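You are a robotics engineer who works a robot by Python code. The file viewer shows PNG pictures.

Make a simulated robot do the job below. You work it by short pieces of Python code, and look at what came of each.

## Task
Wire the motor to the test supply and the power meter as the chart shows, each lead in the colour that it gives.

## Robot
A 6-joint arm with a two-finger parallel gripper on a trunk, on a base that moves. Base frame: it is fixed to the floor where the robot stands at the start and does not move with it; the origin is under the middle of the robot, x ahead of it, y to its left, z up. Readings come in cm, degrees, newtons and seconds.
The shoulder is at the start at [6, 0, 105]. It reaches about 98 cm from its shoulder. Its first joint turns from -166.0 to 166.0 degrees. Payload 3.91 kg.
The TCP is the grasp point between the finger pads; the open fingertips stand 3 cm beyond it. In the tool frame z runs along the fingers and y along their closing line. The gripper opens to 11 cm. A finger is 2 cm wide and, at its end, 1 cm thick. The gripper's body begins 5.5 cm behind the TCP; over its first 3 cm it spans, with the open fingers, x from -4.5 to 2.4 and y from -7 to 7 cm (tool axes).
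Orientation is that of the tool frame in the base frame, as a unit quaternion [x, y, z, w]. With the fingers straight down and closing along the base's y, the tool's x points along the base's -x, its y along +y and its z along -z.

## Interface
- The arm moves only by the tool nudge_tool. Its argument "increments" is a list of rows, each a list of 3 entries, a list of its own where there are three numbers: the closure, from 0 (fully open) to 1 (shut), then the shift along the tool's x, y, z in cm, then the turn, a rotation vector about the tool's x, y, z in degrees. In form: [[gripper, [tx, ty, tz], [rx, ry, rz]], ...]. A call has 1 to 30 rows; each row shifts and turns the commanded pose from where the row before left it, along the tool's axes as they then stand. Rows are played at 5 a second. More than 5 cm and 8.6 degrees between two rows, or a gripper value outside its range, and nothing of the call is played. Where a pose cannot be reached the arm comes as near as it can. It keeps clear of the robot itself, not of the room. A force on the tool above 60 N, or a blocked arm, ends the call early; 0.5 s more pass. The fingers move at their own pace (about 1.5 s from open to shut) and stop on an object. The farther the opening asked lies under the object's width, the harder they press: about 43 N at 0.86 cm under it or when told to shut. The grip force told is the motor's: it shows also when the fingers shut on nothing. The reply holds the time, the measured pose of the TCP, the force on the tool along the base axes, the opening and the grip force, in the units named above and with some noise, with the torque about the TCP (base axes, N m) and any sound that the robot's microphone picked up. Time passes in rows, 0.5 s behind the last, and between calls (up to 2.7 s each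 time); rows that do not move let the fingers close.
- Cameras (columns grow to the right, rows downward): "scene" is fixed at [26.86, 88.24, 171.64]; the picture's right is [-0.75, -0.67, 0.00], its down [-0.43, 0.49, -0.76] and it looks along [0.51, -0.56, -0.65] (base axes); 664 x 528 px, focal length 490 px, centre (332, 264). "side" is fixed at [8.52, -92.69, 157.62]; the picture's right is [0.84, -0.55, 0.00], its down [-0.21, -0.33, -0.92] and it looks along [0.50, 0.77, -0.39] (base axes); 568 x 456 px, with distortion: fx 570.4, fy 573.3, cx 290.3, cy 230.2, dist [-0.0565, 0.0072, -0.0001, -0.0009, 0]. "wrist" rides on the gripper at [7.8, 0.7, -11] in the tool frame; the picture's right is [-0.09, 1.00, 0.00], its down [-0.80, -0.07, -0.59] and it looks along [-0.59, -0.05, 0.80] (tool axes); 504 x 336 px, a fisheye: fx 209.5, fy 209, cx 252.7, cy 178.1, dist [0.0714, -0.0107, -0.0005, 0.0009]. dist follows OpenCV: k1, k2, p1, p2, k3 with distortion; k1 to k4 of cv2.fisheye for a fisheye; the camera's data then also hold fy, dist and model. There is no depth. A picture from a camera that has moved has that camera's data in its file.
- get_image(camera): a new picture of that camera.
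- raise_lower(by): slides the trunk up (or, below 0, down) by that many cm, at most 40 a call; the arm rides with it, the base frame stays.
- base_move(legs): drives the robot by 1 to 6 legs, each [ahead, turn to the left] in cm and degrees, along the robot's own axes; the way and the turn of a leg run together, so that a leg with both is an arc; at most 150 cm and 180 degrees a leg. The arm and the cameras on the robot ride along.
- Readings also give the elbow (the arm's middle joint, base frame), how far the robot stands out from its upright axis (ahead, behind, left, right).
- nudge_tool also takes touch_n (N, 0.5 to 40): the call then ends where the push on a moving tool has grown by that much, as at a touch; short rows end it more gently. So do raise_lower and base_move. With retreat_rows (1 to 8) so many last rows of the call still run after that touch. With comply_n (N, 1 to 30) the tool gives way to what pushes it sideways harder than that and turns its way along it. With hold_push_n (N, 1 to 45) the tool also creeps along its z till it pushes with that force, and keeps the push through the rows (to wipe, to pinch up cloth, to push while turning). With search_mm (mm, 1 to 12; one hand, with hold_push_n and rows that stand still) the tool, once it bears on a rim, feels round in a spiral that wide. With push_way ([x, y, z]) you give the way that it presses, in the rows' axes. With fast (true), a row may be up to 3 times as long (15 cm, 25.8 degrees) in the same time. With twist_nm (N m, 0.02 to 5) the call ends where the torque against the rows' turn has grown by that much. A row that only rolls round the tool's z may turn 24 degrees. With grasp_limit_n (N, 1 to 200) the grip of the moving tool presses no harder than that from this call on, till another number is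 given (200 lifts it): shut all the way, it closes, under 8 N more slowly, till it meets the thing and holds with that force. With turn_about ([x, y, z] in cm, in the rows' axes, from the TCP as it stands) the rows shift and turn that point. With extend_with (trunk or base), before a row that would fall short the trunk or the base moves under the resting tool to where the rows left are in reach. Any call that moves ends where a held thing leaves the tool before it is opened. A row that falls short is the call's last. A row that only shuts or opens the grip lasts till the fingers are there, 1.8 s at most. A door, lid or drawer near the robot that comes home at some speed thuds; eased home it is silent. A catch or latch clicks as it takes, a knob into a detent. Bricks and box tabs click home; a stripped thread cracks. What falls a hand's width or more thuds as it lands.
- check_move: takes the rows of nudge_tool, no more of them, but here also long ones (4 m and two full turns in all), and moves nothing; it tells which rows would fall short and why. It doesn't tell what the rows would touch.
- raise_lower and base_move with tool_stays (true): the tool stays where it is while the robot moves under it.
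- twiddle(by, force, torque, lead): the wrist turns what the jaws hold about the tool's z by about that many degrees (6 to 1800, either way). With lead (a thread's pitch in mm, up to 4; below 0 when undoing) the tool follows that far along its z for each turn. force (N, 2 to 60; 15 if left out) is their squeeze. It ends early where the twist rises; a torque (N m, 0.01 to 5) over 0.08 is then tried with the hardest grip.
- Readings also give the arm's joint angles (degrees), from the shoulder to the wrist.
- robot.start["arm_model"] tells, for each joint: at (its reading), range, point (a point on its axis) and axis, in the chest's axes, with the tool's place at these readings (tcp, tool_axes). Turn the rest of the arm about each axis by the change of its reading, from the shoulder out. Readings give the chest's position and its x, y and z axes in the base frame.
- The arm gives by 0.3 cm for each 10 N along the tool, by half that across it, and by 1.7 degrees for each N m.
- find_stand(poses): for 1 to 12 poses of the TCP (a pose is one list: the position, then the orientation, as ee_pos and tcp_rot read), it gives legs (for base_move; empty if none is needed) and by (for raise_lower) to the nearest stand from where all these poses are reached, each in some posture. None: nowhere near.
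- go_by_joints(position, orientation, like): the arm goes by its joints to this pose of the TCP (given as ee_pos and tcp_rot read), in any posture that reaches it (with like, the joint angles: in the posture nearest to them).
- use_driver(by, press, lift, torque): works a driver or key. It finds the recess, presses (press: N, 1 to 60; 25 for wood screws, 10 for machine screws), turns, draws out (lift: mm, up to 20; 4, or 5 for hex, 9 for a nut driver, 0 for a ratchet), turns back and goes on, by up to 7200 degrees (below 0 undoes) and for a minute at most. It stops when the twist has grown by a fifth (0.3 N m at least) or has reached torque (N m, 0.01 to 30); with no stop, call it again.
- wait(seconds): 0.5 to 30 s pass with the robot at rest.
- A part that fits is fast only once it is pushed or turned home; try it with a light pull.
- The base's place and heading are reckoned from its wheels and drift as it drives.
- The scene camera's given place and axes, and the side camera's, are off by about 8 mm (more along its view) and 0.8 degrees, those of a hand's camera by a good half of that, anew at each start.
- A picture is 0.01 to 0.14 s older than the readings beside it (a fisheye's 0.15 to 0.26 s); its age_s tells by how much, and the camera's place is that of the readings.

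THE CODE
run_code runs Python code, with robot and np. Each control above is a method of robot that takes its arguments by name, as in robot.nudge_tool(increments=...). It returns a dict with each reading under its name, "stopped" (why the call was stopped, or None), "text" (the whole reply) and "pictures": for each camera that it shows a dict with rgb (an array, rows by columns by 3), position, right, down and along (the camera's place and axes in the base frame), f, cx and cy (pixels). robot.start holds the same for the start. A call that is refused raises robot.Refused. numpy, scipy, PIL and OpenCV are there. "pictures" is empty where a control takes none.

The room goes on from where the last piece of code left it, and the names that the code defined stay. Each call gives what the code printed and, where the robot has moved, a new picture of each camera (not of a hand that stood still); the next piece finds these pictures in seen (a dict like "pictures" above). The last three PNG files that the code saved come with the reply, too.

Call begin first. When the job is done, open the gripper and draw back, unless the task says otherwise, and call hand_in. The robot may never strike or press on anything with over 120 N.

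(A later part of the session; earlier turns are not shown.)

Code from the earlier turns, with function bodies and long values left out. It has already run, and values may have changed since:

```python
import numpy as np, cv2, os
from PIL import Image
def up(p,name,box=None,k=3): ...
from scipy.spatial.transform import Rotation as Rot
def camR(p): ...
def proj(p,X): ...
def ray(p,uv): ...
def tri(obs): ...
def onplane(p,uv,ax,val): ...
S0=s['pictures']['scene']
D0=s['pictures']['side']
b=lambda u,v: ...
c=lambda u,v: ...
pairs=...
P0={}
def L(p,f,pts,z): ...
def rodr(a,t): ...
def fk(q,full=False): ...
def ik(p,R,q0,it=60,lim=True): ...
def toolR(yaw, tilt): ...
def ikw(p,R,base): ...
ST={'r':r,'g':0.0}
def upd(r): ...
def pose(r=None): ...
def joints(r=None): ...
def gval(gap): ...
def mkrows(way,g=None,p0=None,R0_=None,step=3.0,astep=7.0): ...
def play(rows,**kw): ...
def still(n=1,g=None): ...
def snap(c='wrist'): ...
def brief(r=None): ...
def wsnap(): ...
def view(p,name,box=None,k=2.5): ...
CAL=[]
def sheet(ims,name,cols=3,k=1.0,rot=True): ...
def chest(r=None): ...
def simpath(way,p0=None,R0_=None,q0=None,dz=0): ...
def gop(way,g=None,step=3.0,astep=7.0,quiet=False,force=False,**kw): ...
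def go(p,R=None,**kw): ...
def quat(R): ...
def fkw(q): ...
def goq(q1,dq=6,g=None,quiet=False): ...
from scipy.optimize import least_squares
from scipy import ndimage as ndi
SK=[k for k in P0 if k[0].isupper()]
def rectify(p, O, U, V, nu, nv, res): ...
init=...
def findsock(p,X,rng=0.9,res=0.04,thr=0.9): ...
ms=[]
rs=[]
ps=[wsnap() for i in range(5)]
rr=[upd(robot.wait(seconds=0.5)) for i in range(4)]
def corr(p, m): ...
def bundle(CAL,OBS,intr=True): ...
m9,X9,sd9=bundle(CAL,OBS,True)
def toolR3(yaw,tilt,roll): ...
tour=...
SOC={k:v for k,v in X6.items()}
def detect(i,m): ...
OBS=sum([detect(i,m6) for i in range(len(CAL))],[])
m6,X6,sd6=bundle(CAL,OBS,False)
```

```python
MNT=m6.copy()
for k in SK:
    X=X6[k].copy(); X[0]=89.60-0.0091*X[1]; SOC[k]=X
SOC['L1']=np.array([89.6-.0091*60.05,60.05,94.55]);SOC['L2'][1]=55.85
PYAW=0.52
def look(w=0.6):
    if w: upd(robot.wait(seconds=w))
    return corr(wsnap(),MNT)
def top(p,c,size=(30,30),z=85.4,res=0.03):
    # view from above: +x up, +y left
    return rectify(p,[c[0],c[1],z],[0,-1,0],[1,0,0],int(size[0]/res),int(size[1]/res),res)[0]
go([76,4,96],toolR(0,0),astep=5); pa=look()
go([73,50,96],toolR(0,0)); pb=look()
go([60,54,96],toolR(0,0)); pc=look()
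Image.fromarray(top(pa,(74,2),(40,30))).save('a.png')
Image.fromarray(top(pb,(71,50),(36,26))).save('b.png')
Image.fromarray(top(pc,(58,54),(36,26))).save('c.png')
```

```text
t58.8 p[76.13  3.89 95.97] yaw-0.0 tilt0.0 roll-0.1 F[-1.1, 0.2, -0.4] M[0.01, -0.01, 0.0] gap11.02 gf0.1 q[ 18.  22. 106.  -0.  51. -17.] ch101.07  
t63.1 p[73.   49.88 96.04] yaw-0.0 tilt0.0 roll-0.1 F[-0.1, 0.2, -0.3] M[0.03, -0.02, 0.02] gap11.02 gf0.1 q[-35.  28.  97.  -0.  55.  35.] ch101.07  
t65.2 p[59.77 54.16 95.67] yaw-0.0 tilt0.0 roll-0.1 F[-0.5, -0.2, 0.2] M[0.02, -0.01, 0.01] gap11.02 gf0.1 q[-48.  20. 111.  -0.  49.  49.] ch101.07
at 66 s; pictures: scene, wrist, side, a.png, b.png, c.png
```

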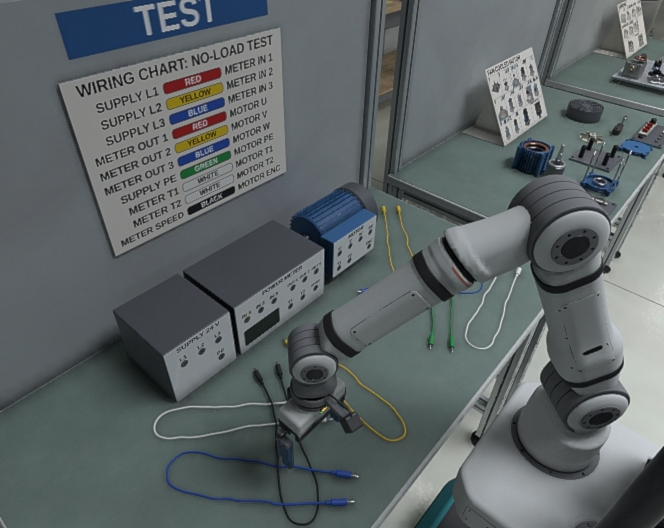

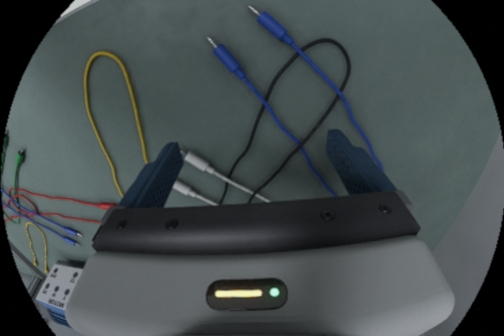

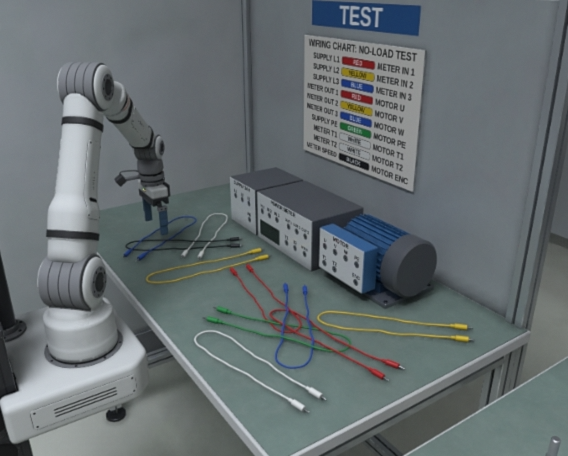

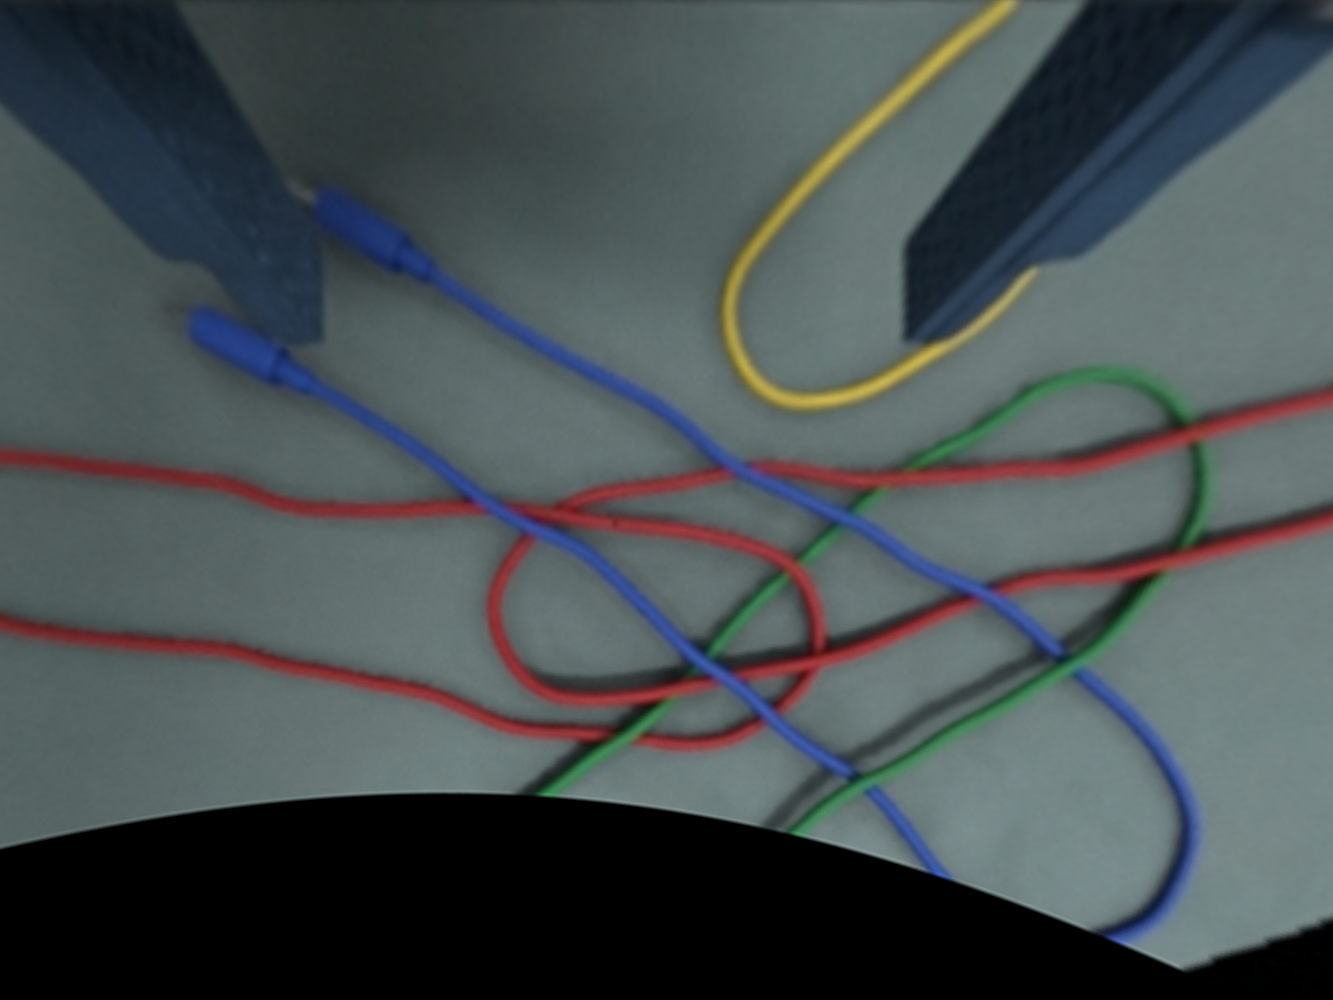

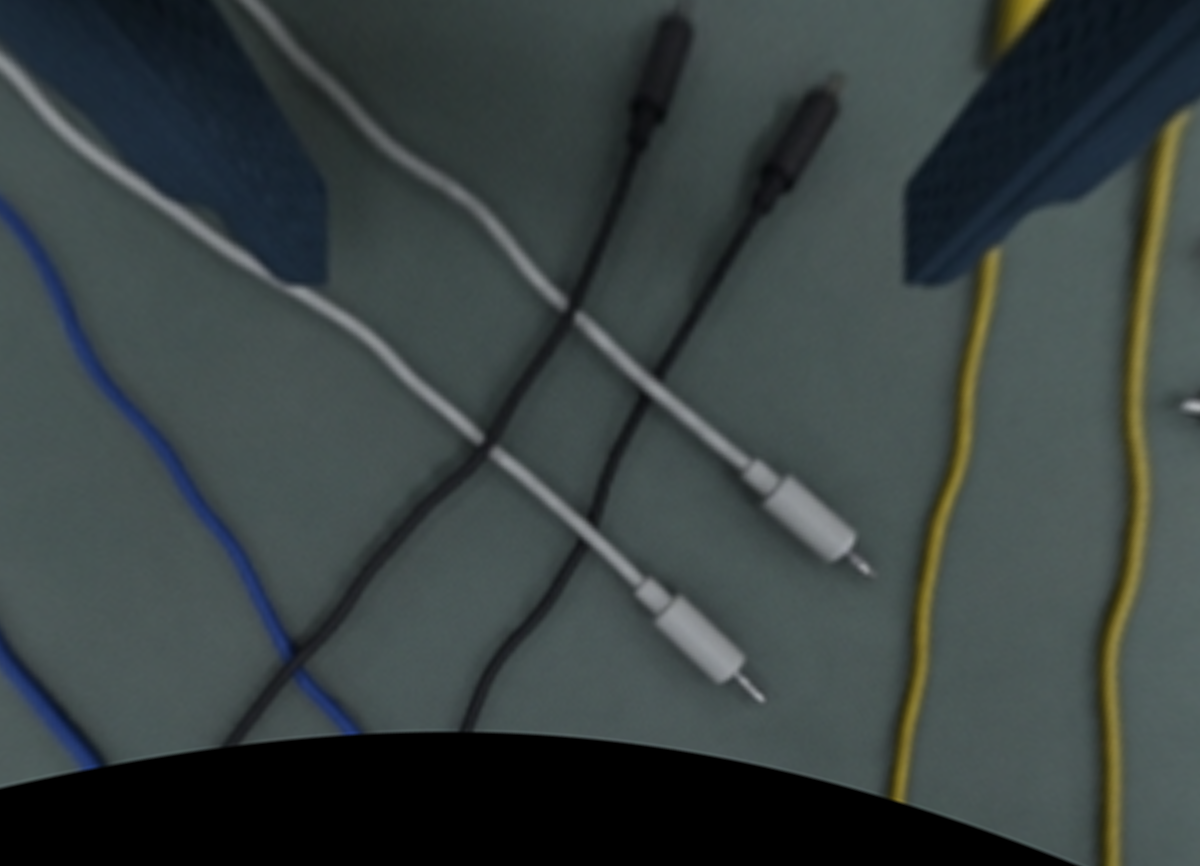

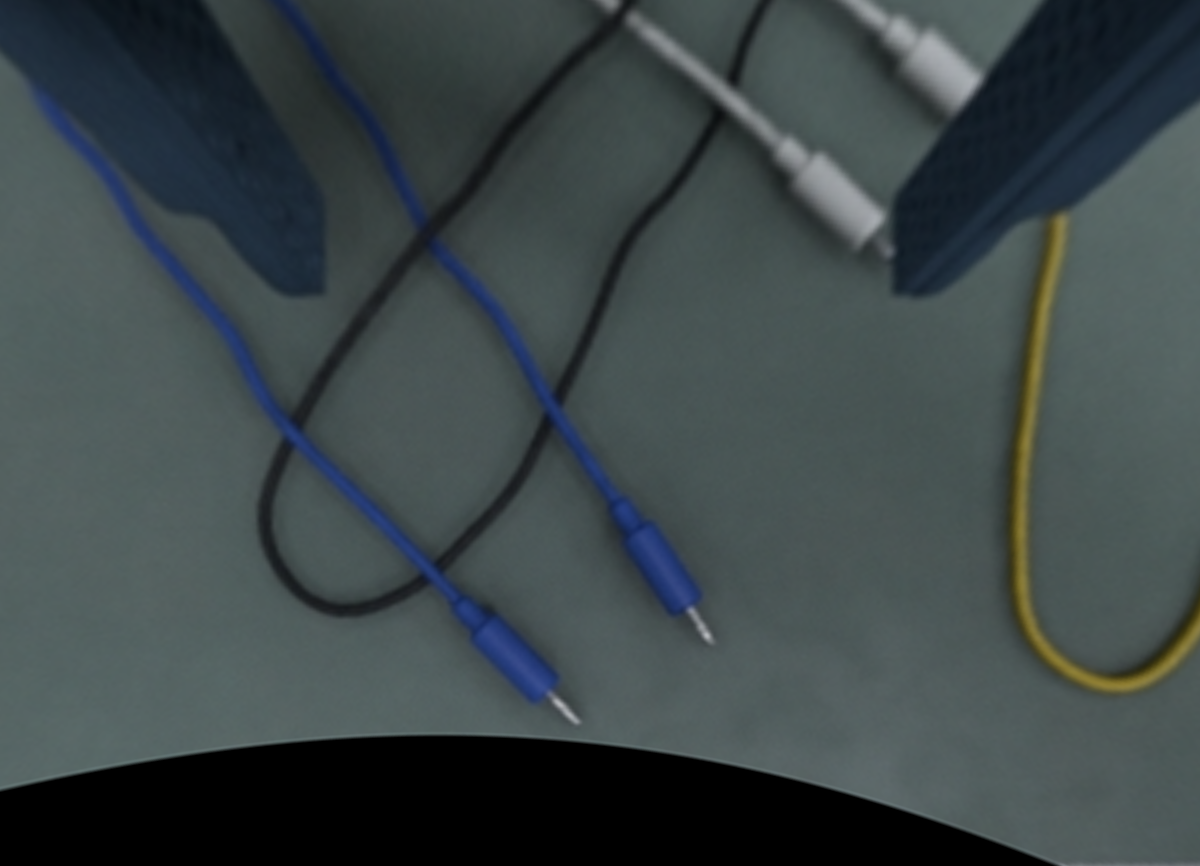

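```python
def down_touch(maxd=4,tn=3,step=0.25,dirv=(0,0,-1)):
    p,R=pose(); n=int(maxd/step)
    rows=[[ST['g'],[float(x) for x in R.T@np.array(dirv)*step],[0,0,0]]]*n
    r=play(rows,touch_n=tn); brief(r); return r
go([60,25,96],toolR(0,0),g=gval(2.5))
go([60,25,89.5],toolR(0,0))
down_touch(3,3,0.15); upd(robot.wait(seconds=.6)); brief()
go([60,25,92],toolR(0,0))
go([64,24,90],toolR(60,25)); go([64,24,89.3],toolR(60,25))
down_touch(3,3,0.15); upd(robot.wait(seconds=.6)); brief()
pf=look(0)
go([64,24,94],toolR(60,25))
view(pf,'a.png',(180,90,330,220),7)
```

```text
t68.4 p[60.25 24.88 96.23] yaw0.0 tilt-0.1 roll-0.1 F[-0.4, 0.5, -0.5] M[-0.01, -0.02, -0.02] gap2.5 gf0.0 q[-11.   1. 136.  -0.  43.  11.] ch101.07  
t69.4 p[59.94 24.93 89.5 ] yaw0.1 tilt0.2 roll0.1 F[-0.1, 0.3, -0.1] M[0.03, -0.02, 0.03] gap2.5 gf0.1 q[-11.   9. 140.   0.  30.  11.] ch101.07  
t72.4 p[59.93 24.95 88.04] yaw0.1 tilt0.2 roll0.1 F[1.0, -0.6, 1.1] M[0.03, 0.01, -0.01] gap2.49 gf0.1 q[-11.  12. 141.   0.  27.  12.] ch101.07 stopped in row 12: the force on the tool changed by as much as was asked; the commanded pose now lies on the row's line, as far along as the tool got ["stopped in row 12: the force on the tool changed by as much as was asked; the commanded pose now lies on the row's line, as far along as the tool got"]
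t73.0 p[59.93 24.95 88.04] yaw0.1 tilt0.2 roll0.1 F[0.4, -0.7, 0.9] M[-0.01, 0.03, 0.02] gap2.49 gf0.0 q[-11.  12. 141.   0.  27.  12.] ch101.07  ['mean force: [0.38, 0.15, 0.31]']
t73.8 p[60.13 25.1  91.94] yaw0.2 tilt-0.0 roll-0.2 F[-0.2, -0.4, -0.1] M[-0.02, -0.01, -0.02] gap2.52 gf0.0 q[-11.   6. 139.  -0.  35.  12.] ch101.07  
t76.5 p[63.79 23.92 90.1 ] yaw59.8 tilt25.0 roll-0.1 F[1.7, -0.3, -0.2] M[-0.01, -0.03, 0.0] gap2.52 gf0.0 q[   4.   10.  142.   57.   27. -115.] ch101.07  
t77.0 p[63.93 24.05 89.09] yaw59.8 tilt25.0 roll0.4 F[-0.2, -0.6, -0.6] M[-0.02, 0.03, -0.04] gap2.52 gf0.1 q[   4.   12.  142.   59.   26. -118.] ch101.07  
t79.4 p[64.06 23.92 88.07] yaw59.8 tilt25.2 roll0.3 F[-0.5, -0.2, 1.3] M[0.01, -0.05, -0.07] gap2.48 gf0.1 q[   4.   14.  142.   63.   25. -122.] ch101.07 stopped in row 9: the force on the tool changed by as much as was asked; the commanded pose now lies on the row's line, as far along as the tool got ["stopped in row 9: the force on the tool changed by as much as was asked; the commanded pose now lies on the row's line, as far along as the tool got"]
t80.0 p[64.06 23.92 88.07] yaw59.8 tilt25.2 roll0.3 F[1.0, 0.4, 1.3] M[-0.02, 0.0, -0.02] gap2.48 gf0.0 q[   4.   14.  142.   63.   25. -122.] ch101.07  ['mean force: [-0.11, 0.3, 0.65]']
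t80.8 p[64.   23.91 94.16] yaw60.1 tilt24.9 roll0.1 F[0.7, 0.9, -0.8] M[0.01, 0.0, 0.0] gap2.49 gf0.0 q[   4.    4.  140.   45.   32. -102.] ch101.06
at 81 s; pictures: scene, wrist, side, a.png
```

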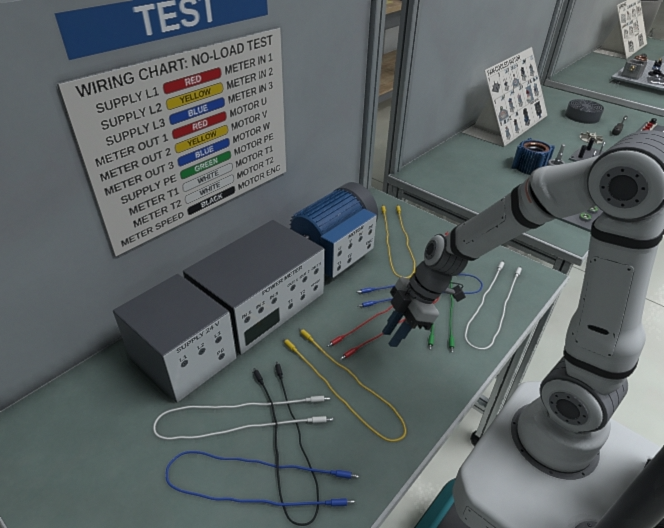

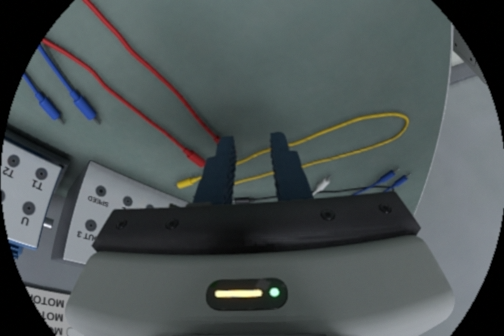

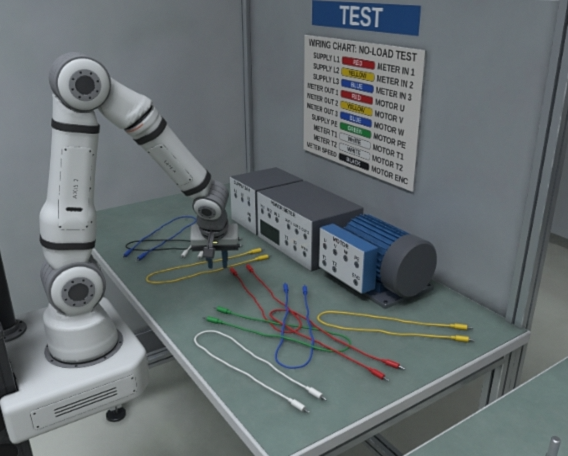

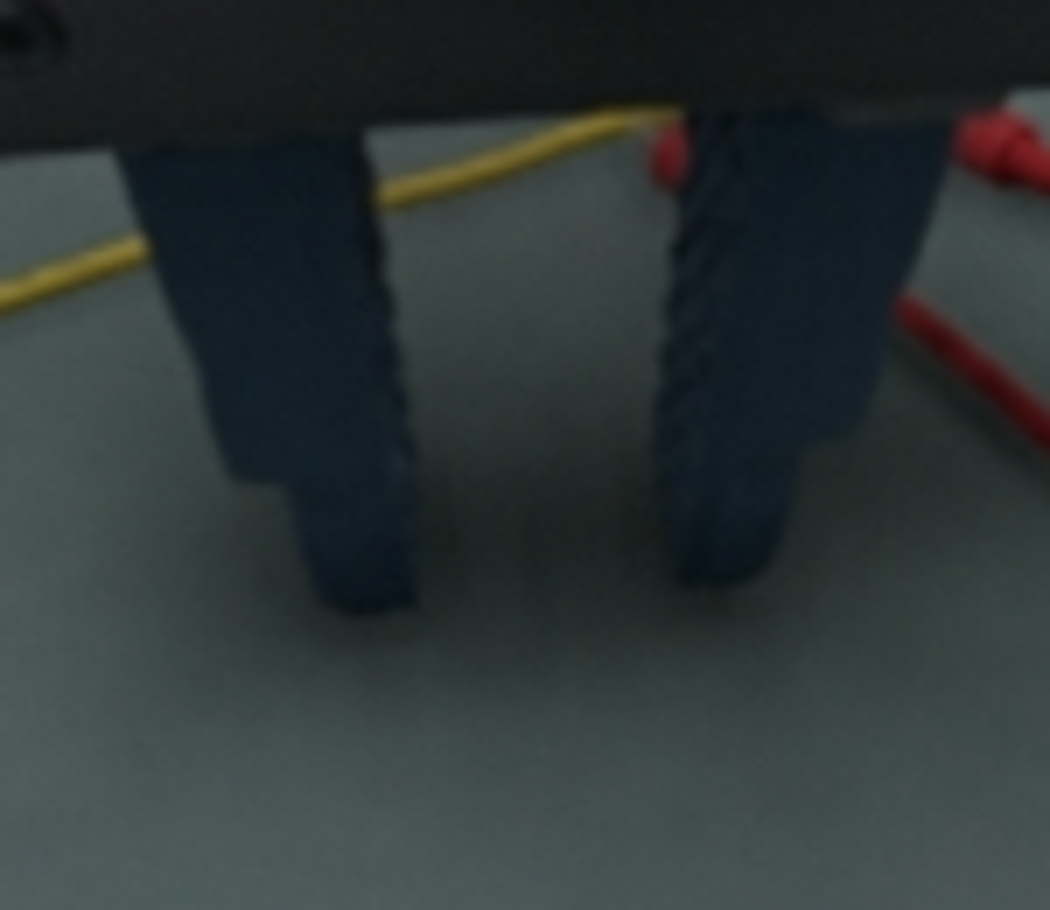

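```python
ZT=85.0
def brief(r=None):
    r=r or ST['r']; p,R=pose(r)
    yaw=np.degrees(np.arctan2(-R[0,1],R[1,1])); tilt=np.degrees(np.arctan2(-R[2,0],-R[2,2]))
    extra=[l[:230] for l in r['text'].split('\n') if not any(l.startswith(k) for k in ('t:','ee_pos','tcp_rot','contact_force','moment','finger_gap','gripper_force','joint angles','elbow','trunk travel','robot x','stands out','chest','joints allow'))]
    print(f"t{r['t']} p{p} y{yaw:.1f} t{tilt:.1f} r{np.degrees(np.arcsin(R[2,1])):.1f} F{r['contact_force']} gap{r['finger_gap']} gf{r['gripper_force']} q{joints(r).round(0)}",extra or '')
go([66,15,106],toolR(0,0),g=gval(6))
upd(robot.raise_lower(by=-7)); brief(); print(ST['r']['chest position'])
go([60,-24,96],toolR(-85,0)); go([59,-26,91],toolR(-85,0)); pa=look()
go([59,-20,91],toolR(-85,10)); pb=look()
def grid(im,c,size,res,name,k=1):
    im=im.copy();H,W=im.shape[:2]
    for x in range(int(c[0]-size[1]/2),int(c[0]+size[1]/2)+2):
        v=int(round((H-1)/2-(x-c[0])/res)); 
        if 0<=v<H: im[v,::6]=(255,255,0); cv2.putText(im,str(x),(2,v-2),0,.45,(255,255,0),1)
    for y in range(int(c[1]-size[0]/2)-1,int(c[1]+size[0]/2)+2):
        u=int(round((W-1)/2-(y-c[1])/res))
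        if 0<=u<W: im[::6,u]=(255,255,0); cv2.putText(im,str(y),(u+2,12),0,.45,(255,255,0),1)
    if name: Image.fromarray(im).save(name)
    return im
def topg(p,c,name,size=(12,12),z=85.7,res=0.015): return grid(top(p,c,size,z,res),c,size,res,name)
topg(pa,(59,-22),'a.png');topg(pb,(59,-22),'b.png')
```

```text
t83.3 p[ 65.89  15.16 105.92] y-0.2 t0.6 r-0.2 F[-0.5, -0.2, 0.6] gap6.0 gf0.1 q[  5.  -1. 120.  -0.  60.  -4.] 
t84.8 p[65.87 15.22 98.83] y-0.1 t0.6 r-0.1 F[0.4, -0.1, 0.3] gap6.0 gf0.2 q[  5.  -1. 120.  -0.  60.  -4.] 
[22.34, 18.36, 94.07]
t88.1 p[ 59.94 -23.99  96.06] y-85.2 t-0.4 r-0.4 F[0.1, 0.8, 0.3] gap6.0 gf0.0 q[54. 22. 95. -0. 64. 32.] 
t89.0 p[ 58.89 -26.08  91.05] y-84.7 t0.6 r-0.2 F[0.8, -0.5, 0.2] gap6.0 gf0.1 q[56. 26. 97. -0. 57. 30.] 
t90.7 p[ 59.07 -19.98  91.19] y-85.1 t9.8 r0.4 F[-0.9, -0.6, -0.3] gap6.0 gf0.1 q[ 50.  16. 112.  -8.  44.  41.]
at 91 s; pictures: scene, wrist, side, a.png, b.png
```

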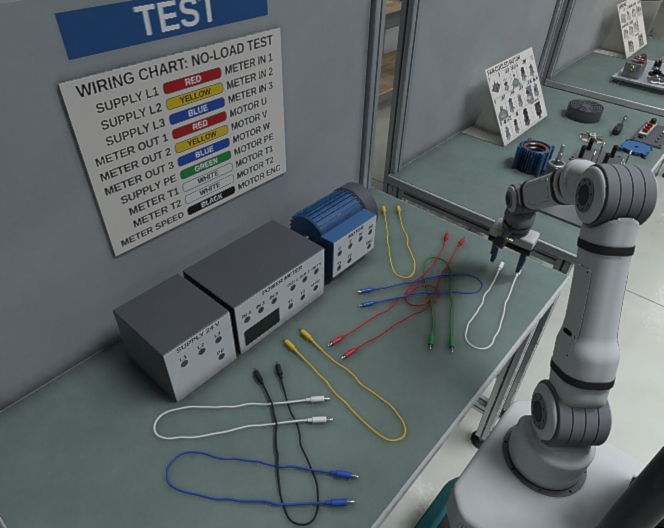

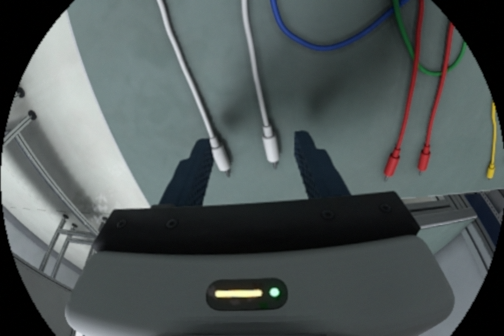

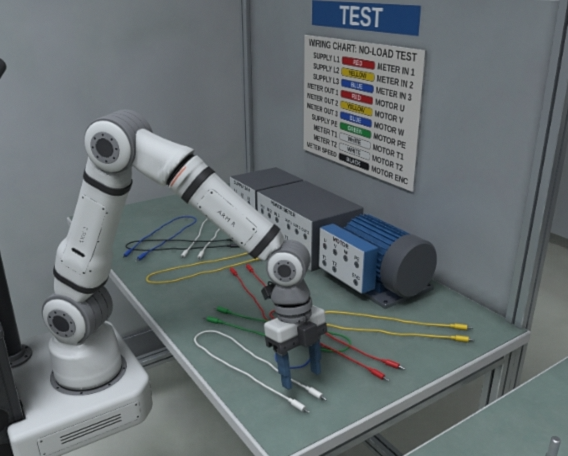

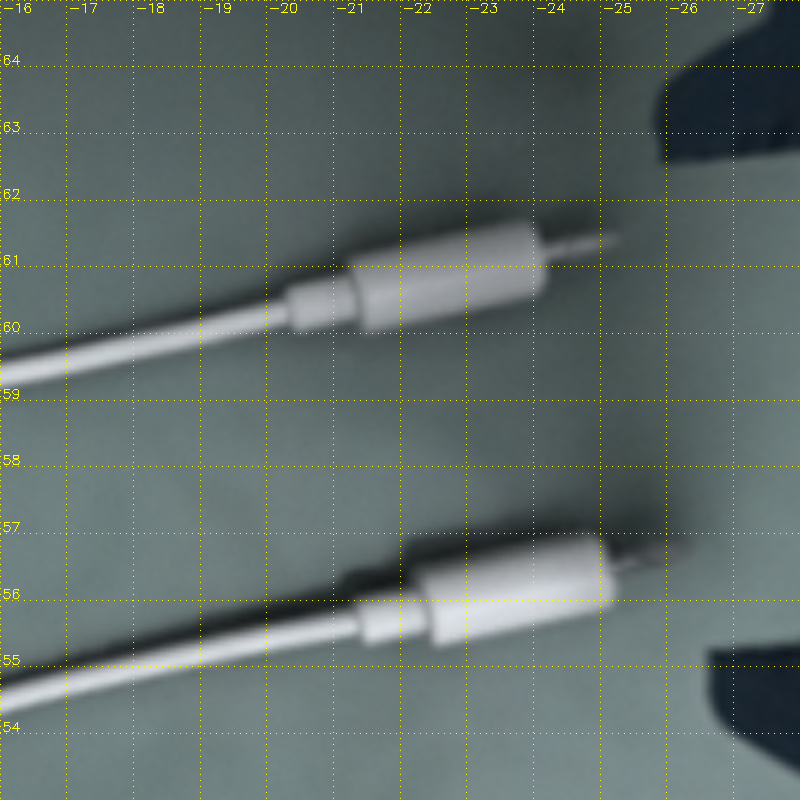

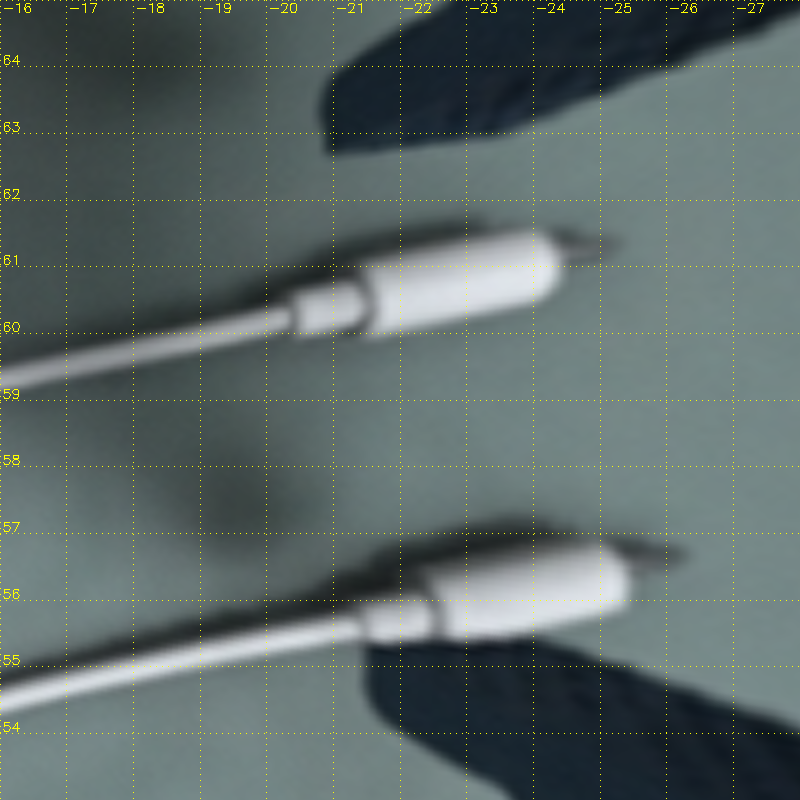

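```python
go([62,-20,98],toolR(-60,0),quiet=True,g=0.0)
SV=[]
for p,y in [([84,-20,96],0),([66,10,96],0),([80,34,96],0)]:
    go(p,toolR(y,0)); SV.append(look())
topg(SV[0],(78,-22),'a.png',(14,12),85.57,0.02);topg(SV[1],(58,14),'b.png',(14,12),85.57,0.02);topg(SV[2],(77,33),'c.png',(16,18),85.57,0.02)
```

```text
t95.0 p[ 84.12 -20.13  95.51] y0.0 t-0.3 r-0.1 F[-0.3, 0.6, 0.1] gap10.99 gf0.2 q[ 35.  44.  57.  -0.  78. -34.] 
t98.5 p[65.92 10.05 95.95] y-0.2 t-0.0 r0.0 F[-0.9, 0.1, 0.3] gap10.99 gf0.0 q[ 13.   3. 121.  -0.  56. -12.] 
t101.6 p[80.13 34.08 95.89] y0.3 t-0.2 r-0.3 F[0.4, 0.1, -0.1] gap10.99 gf0.1 q[-16.  24.  93.  -0.  64.  17.]
at 102 s; pictures: scene, wrist, side, a.png, b.png, c.png
```

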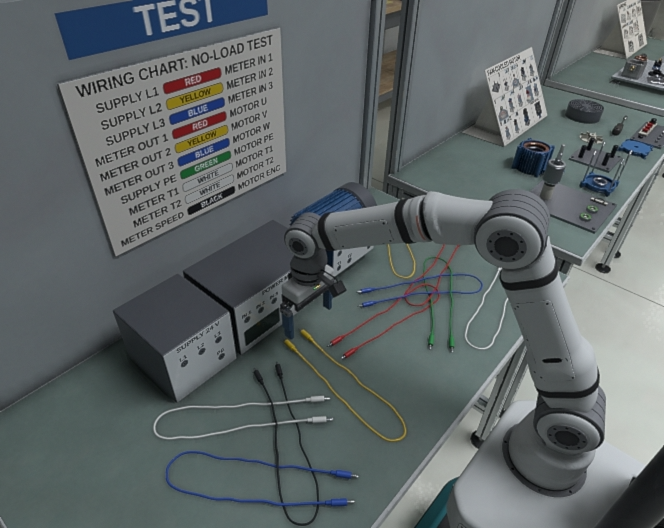

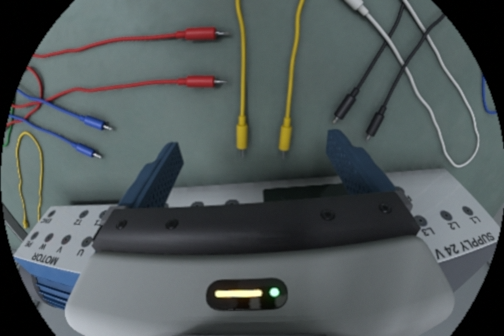

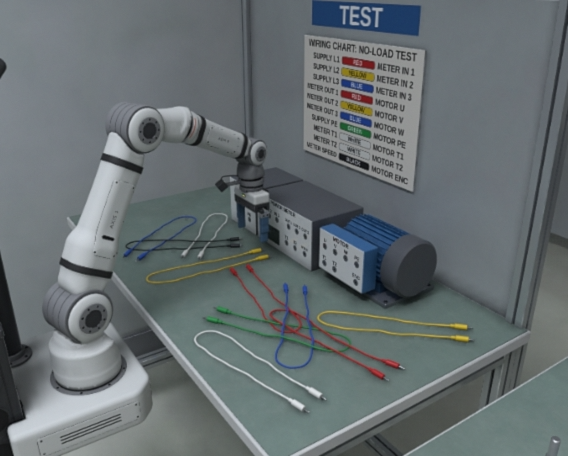

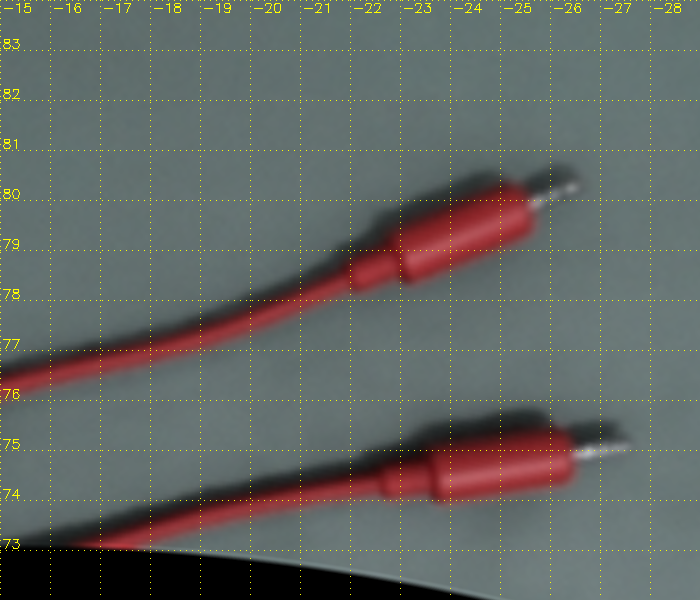

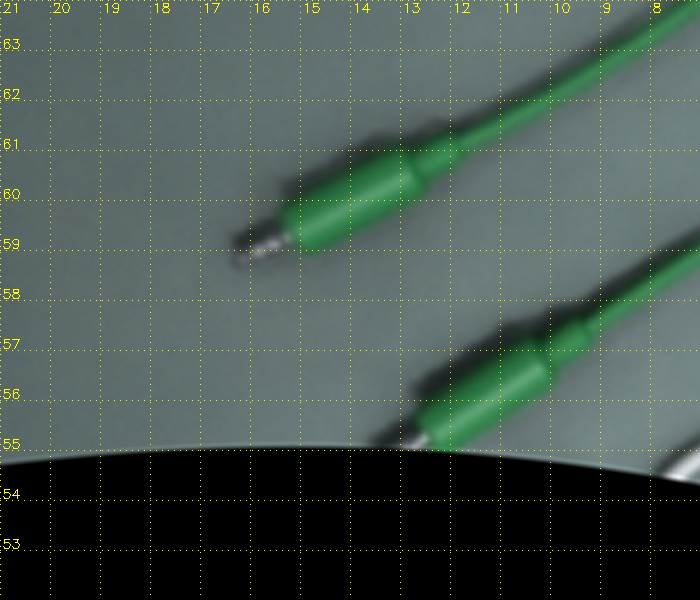

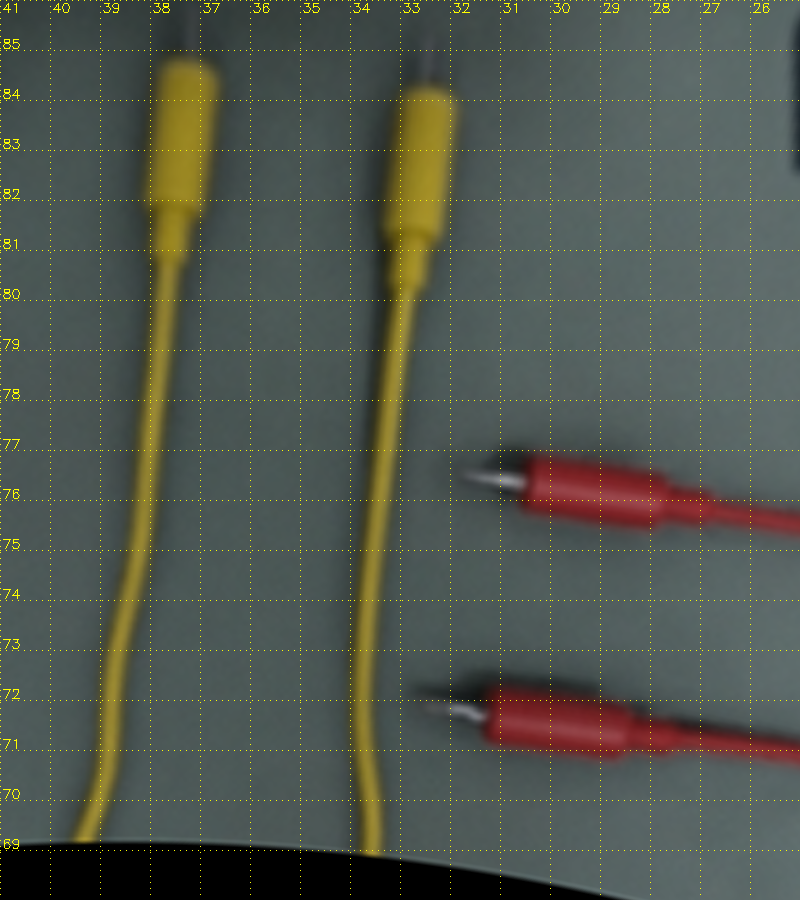

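```python
KN={k:SOC[k] for k in SK}
for k,v in dict(wB1=(60.85,-22.75),wB2=(56.2,-23.8),rB1=(79.3,-24.3),rB2=(74.65,-25.05),g1=(59.95,13.95),g2=(56.0,11.35),yA1=(83.15,37.4),yA2=(82.7,32.6),rA1=(76.15,29.1),rA2=(71.55,29.85)).items(): KN[k]=np.array([*v,85.57])
FIX={}
for nm,p,f,i in (('scene',S0,b,0),('side',D0,c,1)):
    X=np.array(list(KN.values()));uv=np.array([f(*pairs[k][i]) for k in KN])
    so=least_squares(lambda m:np.r_[(proj(corr(p,m),X)-uv).ravel(),m*0.1],np.zeros(6));FIX[nm]=so.x
    print(nm,so.x,np.sqrt(np.mean(so.fun[:-6]**2)))
def fcam(nm,p=None):
    p=p or snap(nm)[0]; return corr(p,FIX[nm])
for k,(a1,a2) in pairs.items():
    if k[0].islower(): X,e=tri([(fcam('scene',S0),b(*a1)),(fcam('side',D0),c(*a2))]);P0[k]=X;print(k,X,e)
def omap(p,name=None,c=(75,25),size=(115,66),res=0.08,z=85.3,st=5):
    im=top(p,c,size,z,res).copy();H,W=im.shape[:2]
    for x in range(0,130,st):
        v=int(round((H-1)/2-(x-c[0])/res))
        if 0<=v<H: im[v,::8]=(255,255,255); cv2.putText(im,str(x),(2,v-2),0,.45,(255,255,0),1)
    for y in range(-50,110,st):
        u=int(round((W-1)/2-(y-c[1])/res))
        if 0<=u<W: im[::8,u]=(255,255,255); cv2.putText(im,str(y),(u+2,12),0,.45,(255,255,0),1)
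    if name: Image.fromarray(im).save(name)
    return im
omap(fcam('scene',S0),'a.png')
S1=fcam('scene',S0)
print('green',L(S1,b,[(993,490),(998,440),(985,370),(972,300),(980,270),(1005,262),(1040,280),(1055,310),(1055,495)],85.3))
print('whiteB',L(S1,b,[(1198,298),(1158,370),(1135,420),(1100,480),(1110,520),(1145,537),(1180,515),(1205,460),(1215,400),(1250,318)],85.2))
print('whiteA',L(S1,b,[(630,688),(420,708),(260,712),(185,735),(163,770),(180,798),(220,805),(330,797),(450,768),(635,750)],85.2))
```

```text
scene [ 0.31  0.51  0.52  1.55  0.63 -0.78] 0.3138029439752707
side [ 0.11 -0.05 -0.24 -0.49  0.51  0.15] 0.37242929383092355
yA1 [83.06 37.54 85.67] [0.1, 0.1]
yA2 [82.46 32.82 85.71] [0.0, 0.0]
k1 [81.74 48.25 85.68] [0.4, 0.3]
k2 [79.67 44.04 85.73] [0.3, 0.2]
wA1 [68.39 43.88 85.87] [0.4, 0.3]
wA2 [64.82 47.16 85.75] [0.1, 0.1]
bA1 [53.97 52.48 85.67] [0.1, 0.1]
bA2 [51.26 56.7  85.76] [0.8, 0.4]
rA1 [76.15 29.23 85.57] [0.0, 0.1]
rA2 [71.55 29.83 85.45] [0.3, 0.2]
bB1 [81.98 10.99 85.54] [0.2, 0.2]
bB2 [78.43 14.64 85.57] [0.0, 0.0]
g1 [60.14 13.79 85.47] [0.1, 0.1]
g2 [56.06 11.2  85.57] [0.7, 0.7]
rB1 [ 79.25 -24.09  85.47] [0.4, 0.6]
rB2 [ 74.6  -24.94  85.61] [0.1, 0.1]
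wB1 [ 60.79 -22.66  85.62] [0.2, 0.3]
wB2 [ 56.13 -23.73  85.54] [0.1, 0.1]
yB1 [101.84 -22.86  85.78] [0.1, 0.2]
yB2 [ 98.39 -26.28  85.69] [0.1, 0.2]
green 62.44965226871217
whiteB 65.06685526249515
whiteA 64.8329242997093
at 102 s; pictures: a.png
```

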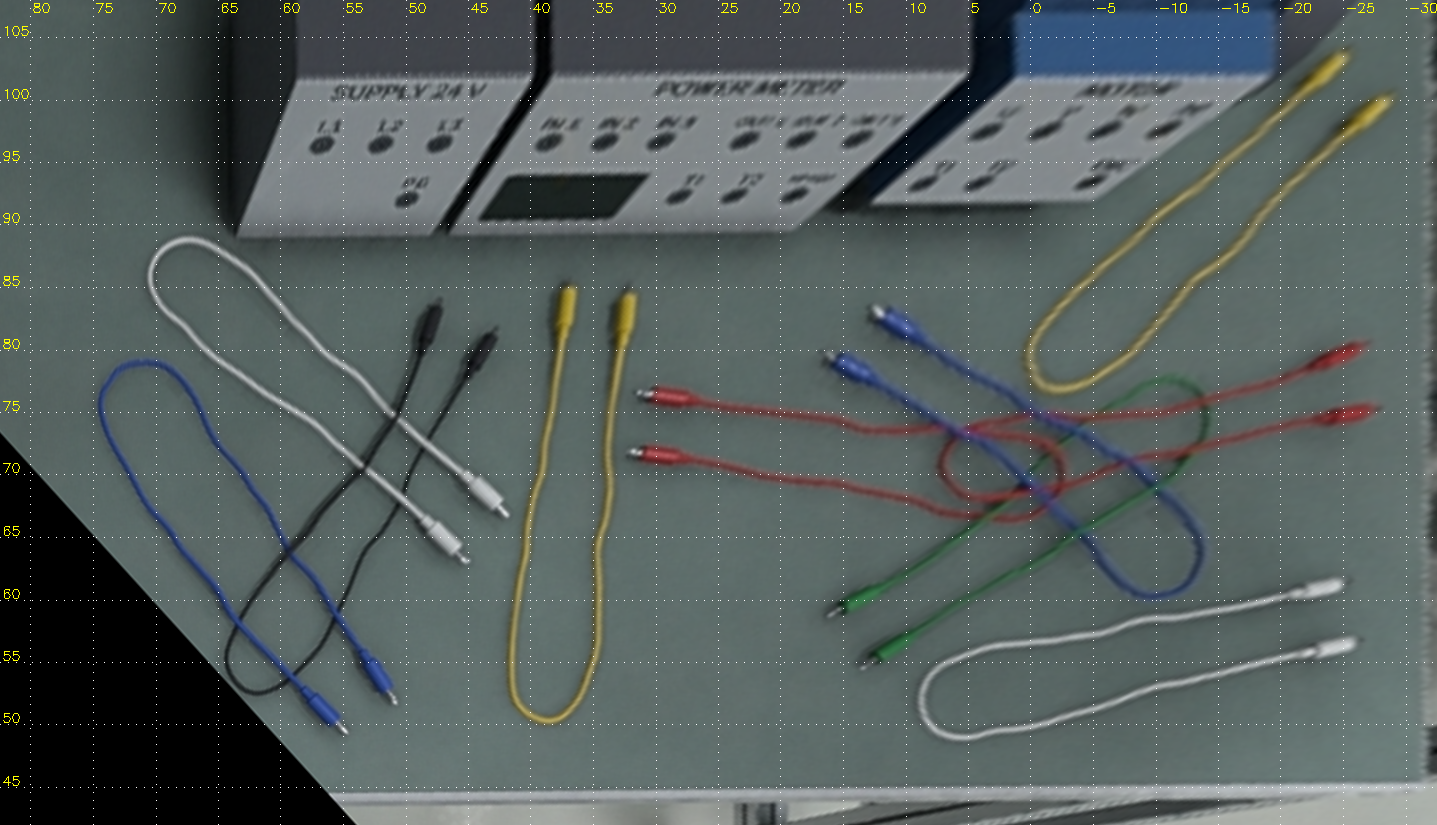

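```python
def hd(a): return np.array([np.cos(np.radians(a)),np.sin(np.radians(a)),0])
def settle(p,R,n=2,tol=0.08):
    for i in range(n):
        pp,RR=pose()
        if np.linalg.norm(pp-p)<tol and np.degrees(Rot.from_matrix(RR.T@R).magnitude())<0.3: break
        play(mkrows([(p,R)])+still(1))
def graspP(cxy,yaw,tilt,back=None):
    R=toolR(yaw,tilt); back=(0.95 if tilt>5 else 1.0) if back is None else back
    B=np.array([cxy[0],cxy[1],ZT])-hd(yaw)*back
    return B-R@np.array([0.95,0,3.0]),R
def hover(cxy,yaw,tilt,h=3.0,gap=3.0,via=None,back=None):
    p,R=graspP(cxy,yaw,tilt,back); p0,R0_=pose(); zs=via or max(p[2]+h+5,min(p0[2],100))
    way=[([p0[0],p0[1],max(zs,p0[2])],None),([p[0],p[1],zs],R),(p+[0,0,h],R)]
    gop(way,g=gval(gap),quiet=True); play(still(1)); settle(p+[0,0,h],R); brief()
def grab(cxy,yaw,tilt,gap=3.0,back=None):
    p,R=graspP(cxy,yaw,tilt,back)
    go(p+[0,0,0.8],R,g=gval(gap),step=1.0,quiet=True); play(still(1)); settle(p+[0,0,0.8],R)
    down_touch(1.35,2.5,0.15); print('above table',round(pose()[0][2]-p[2],2))
    play(still(1,1.0)+still(2,1.0)); brief()
print(simpath([([56,11,96],toolR(-57,0)),graspP((56,11.35),-57,0)]))
hover((56,11.35),-57,0); pa=look()
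topg(pa,(57,12),'a.png',(10,10),85.57,0.02)
```

```text
{'ok': True, 'err': np.float64(0.0), 'margin': np.float64(4.4), 'q6min': np.float64(40.4), 'qend': array([ 15.,  -3., 143.,   0.,  40.,  43.])}
t107.0 p[55.97 11.45 91.01] y-56.9 t0.2 r0.1 F[0.5, -1.2, -0.1] gap3.03 gf0.1 q[ 15.  -7. 140.   0.  46.  43.] ['mean force: [0.25, -0.29, 0.07]']
at 108 s; pictures: scene, wrist, side, a.png
```

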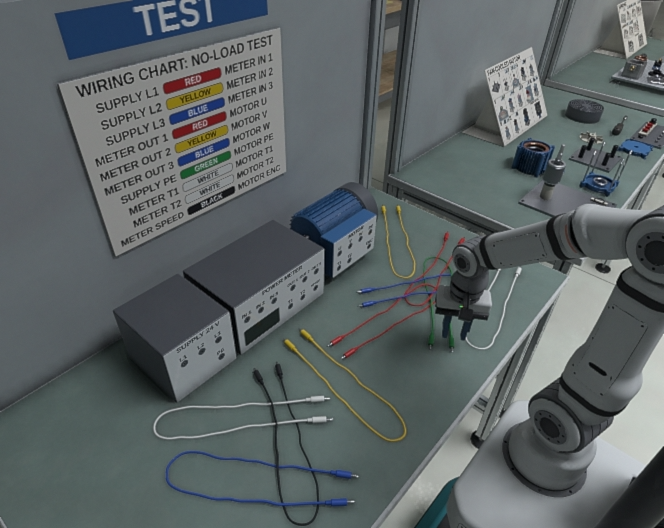

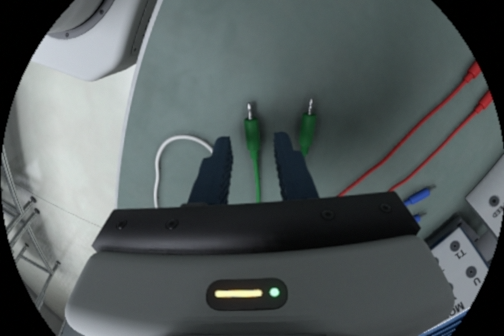

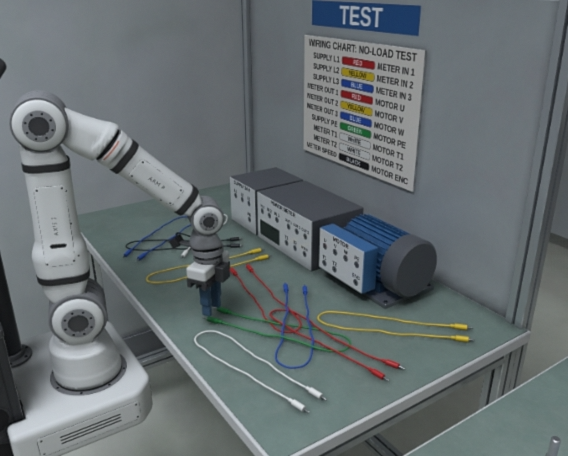

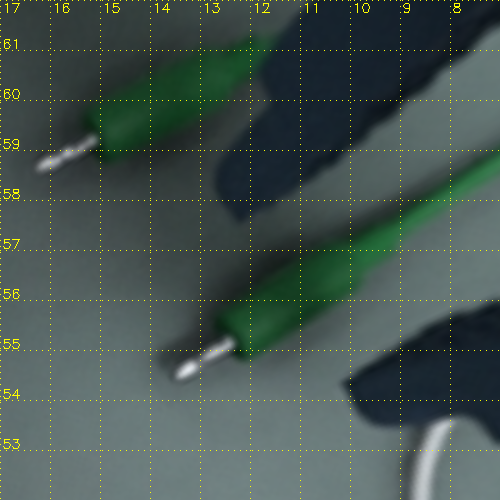

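```python
grab((55.95,11.3),-57,0)
pa=look()
go([57,8,98],toolR(-50,0),step=1.5)
pb=look()
go([60,-6,106],toolR(10,0),step=1.5,astep=4)
sheet([pa['rgb'][90:220,180:330],pb['rgb'][90:220,180:330]],'a.png',2,4)
```

```text
t112.5 p[56.   11.33 88.14] y-56.9 t0.0 r0.2 F[-1.0, 0.2, 1.0] gap3.02 gf0.1 q[ 15.  -3. 143.   0.  40.  43.] ["stopped in row 9: the force on the tool changed by as much as was asked; the commanded pose now lies on the row's line, as far along as the tool got"]
above table 0.14
t113.7 p[56.04 11.38 88.14] y-56.9 t0.1 r0.1 F[-1.2, -0.8, 0.7] gap1.03 gf43.2 q[ 15.  -3. 143.  -0.  40.  43.] ['mean force: [-0.3, -0.17, 0.46]']
t116.4 p[56.97  8.08 97.91] y-50.1 t0.1 r-0.2 F[-0.1, 0.1, -0.4] gap1.03 gf43.3 q[ 20. -10. 131.  -0.  59.  31.] 
t120.6 p[ 59.87  -6.04 106.1 ] y10.1 t-0.0 r-0.1 F[-0.4, 0.2, -0.1] gap1.03 gf43.3 q[ 38.  -0. 108.  -0.  72. -48.]
at 121 s; pictures: scene, wrist, side, a.png
```

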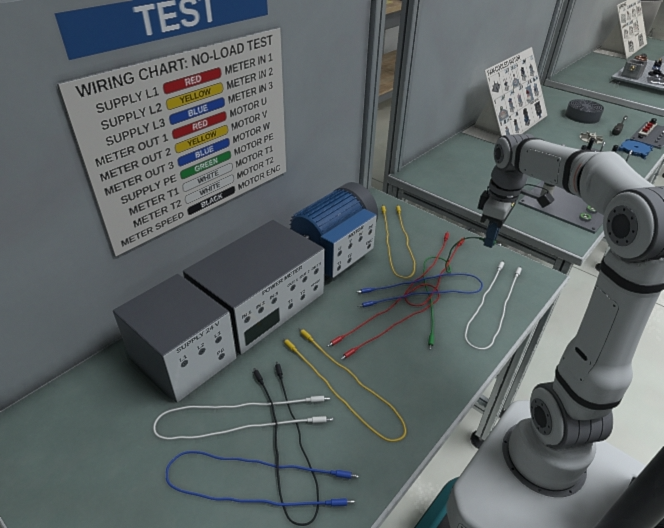

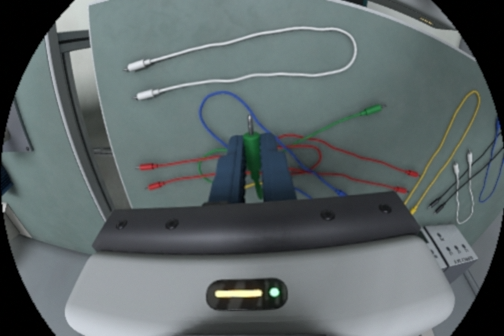

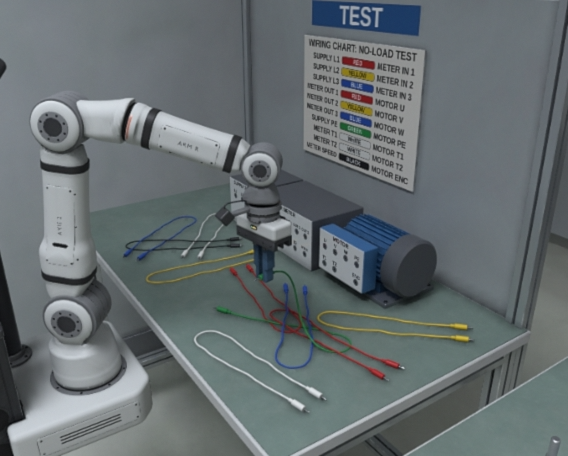

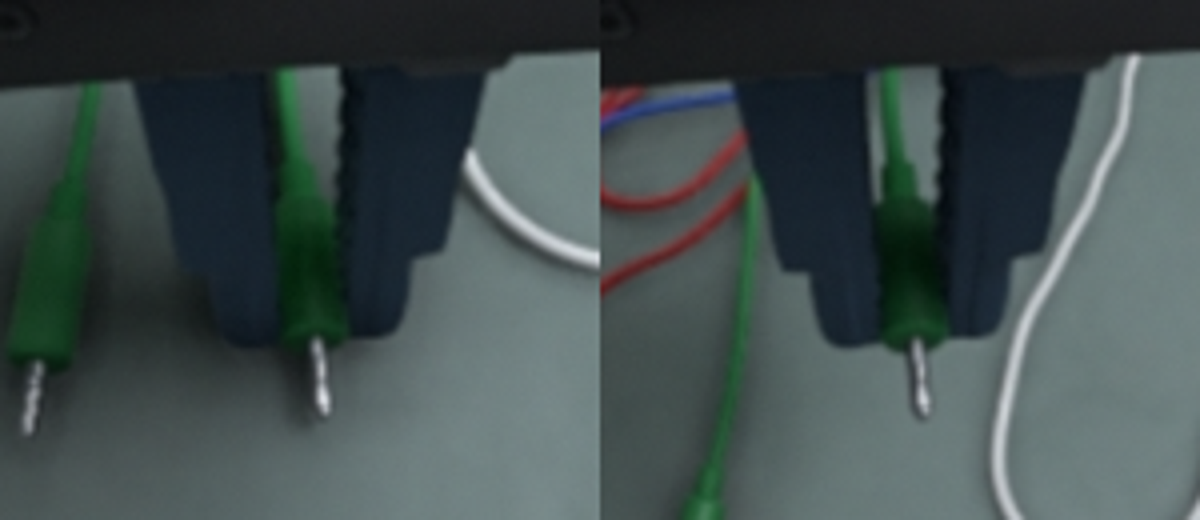

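```python
def zs(name='a.png',box=(130,170,520,440),k=3):
    up(snap('side')[0],name,box,k)
def zc(name='b.png',box=(100,170,560,528),k=2.8):
    up(snap('scene')[0],name,box,k)
go([64,-22,108],toolR(60,0),step=1.0,astep=4)
zs('a.png')
go([66,-24,122],toolR(60,0),step=1.0,astep=4)
zs('b.png')
```

```text
t124.4 p[ 64.19 -22.   107.91] y59.8 t-0.1 r0.1 F[-0.6, 0.0, -0.1] gap1.03 gf42.4 q[  49.   20.   80.   -0.   81. -108.] 
t127.8 p[ 65.91 -23.95 121.95] y60.4 t-0.2 r0.1 F[-0.4, 1.1, -1.5] gap1.03 gf43.2 q[  49.   29.   42.   -0.  109. -109.]
at 128 s; pictures: scene, wrist, side, a.png, b.png
```

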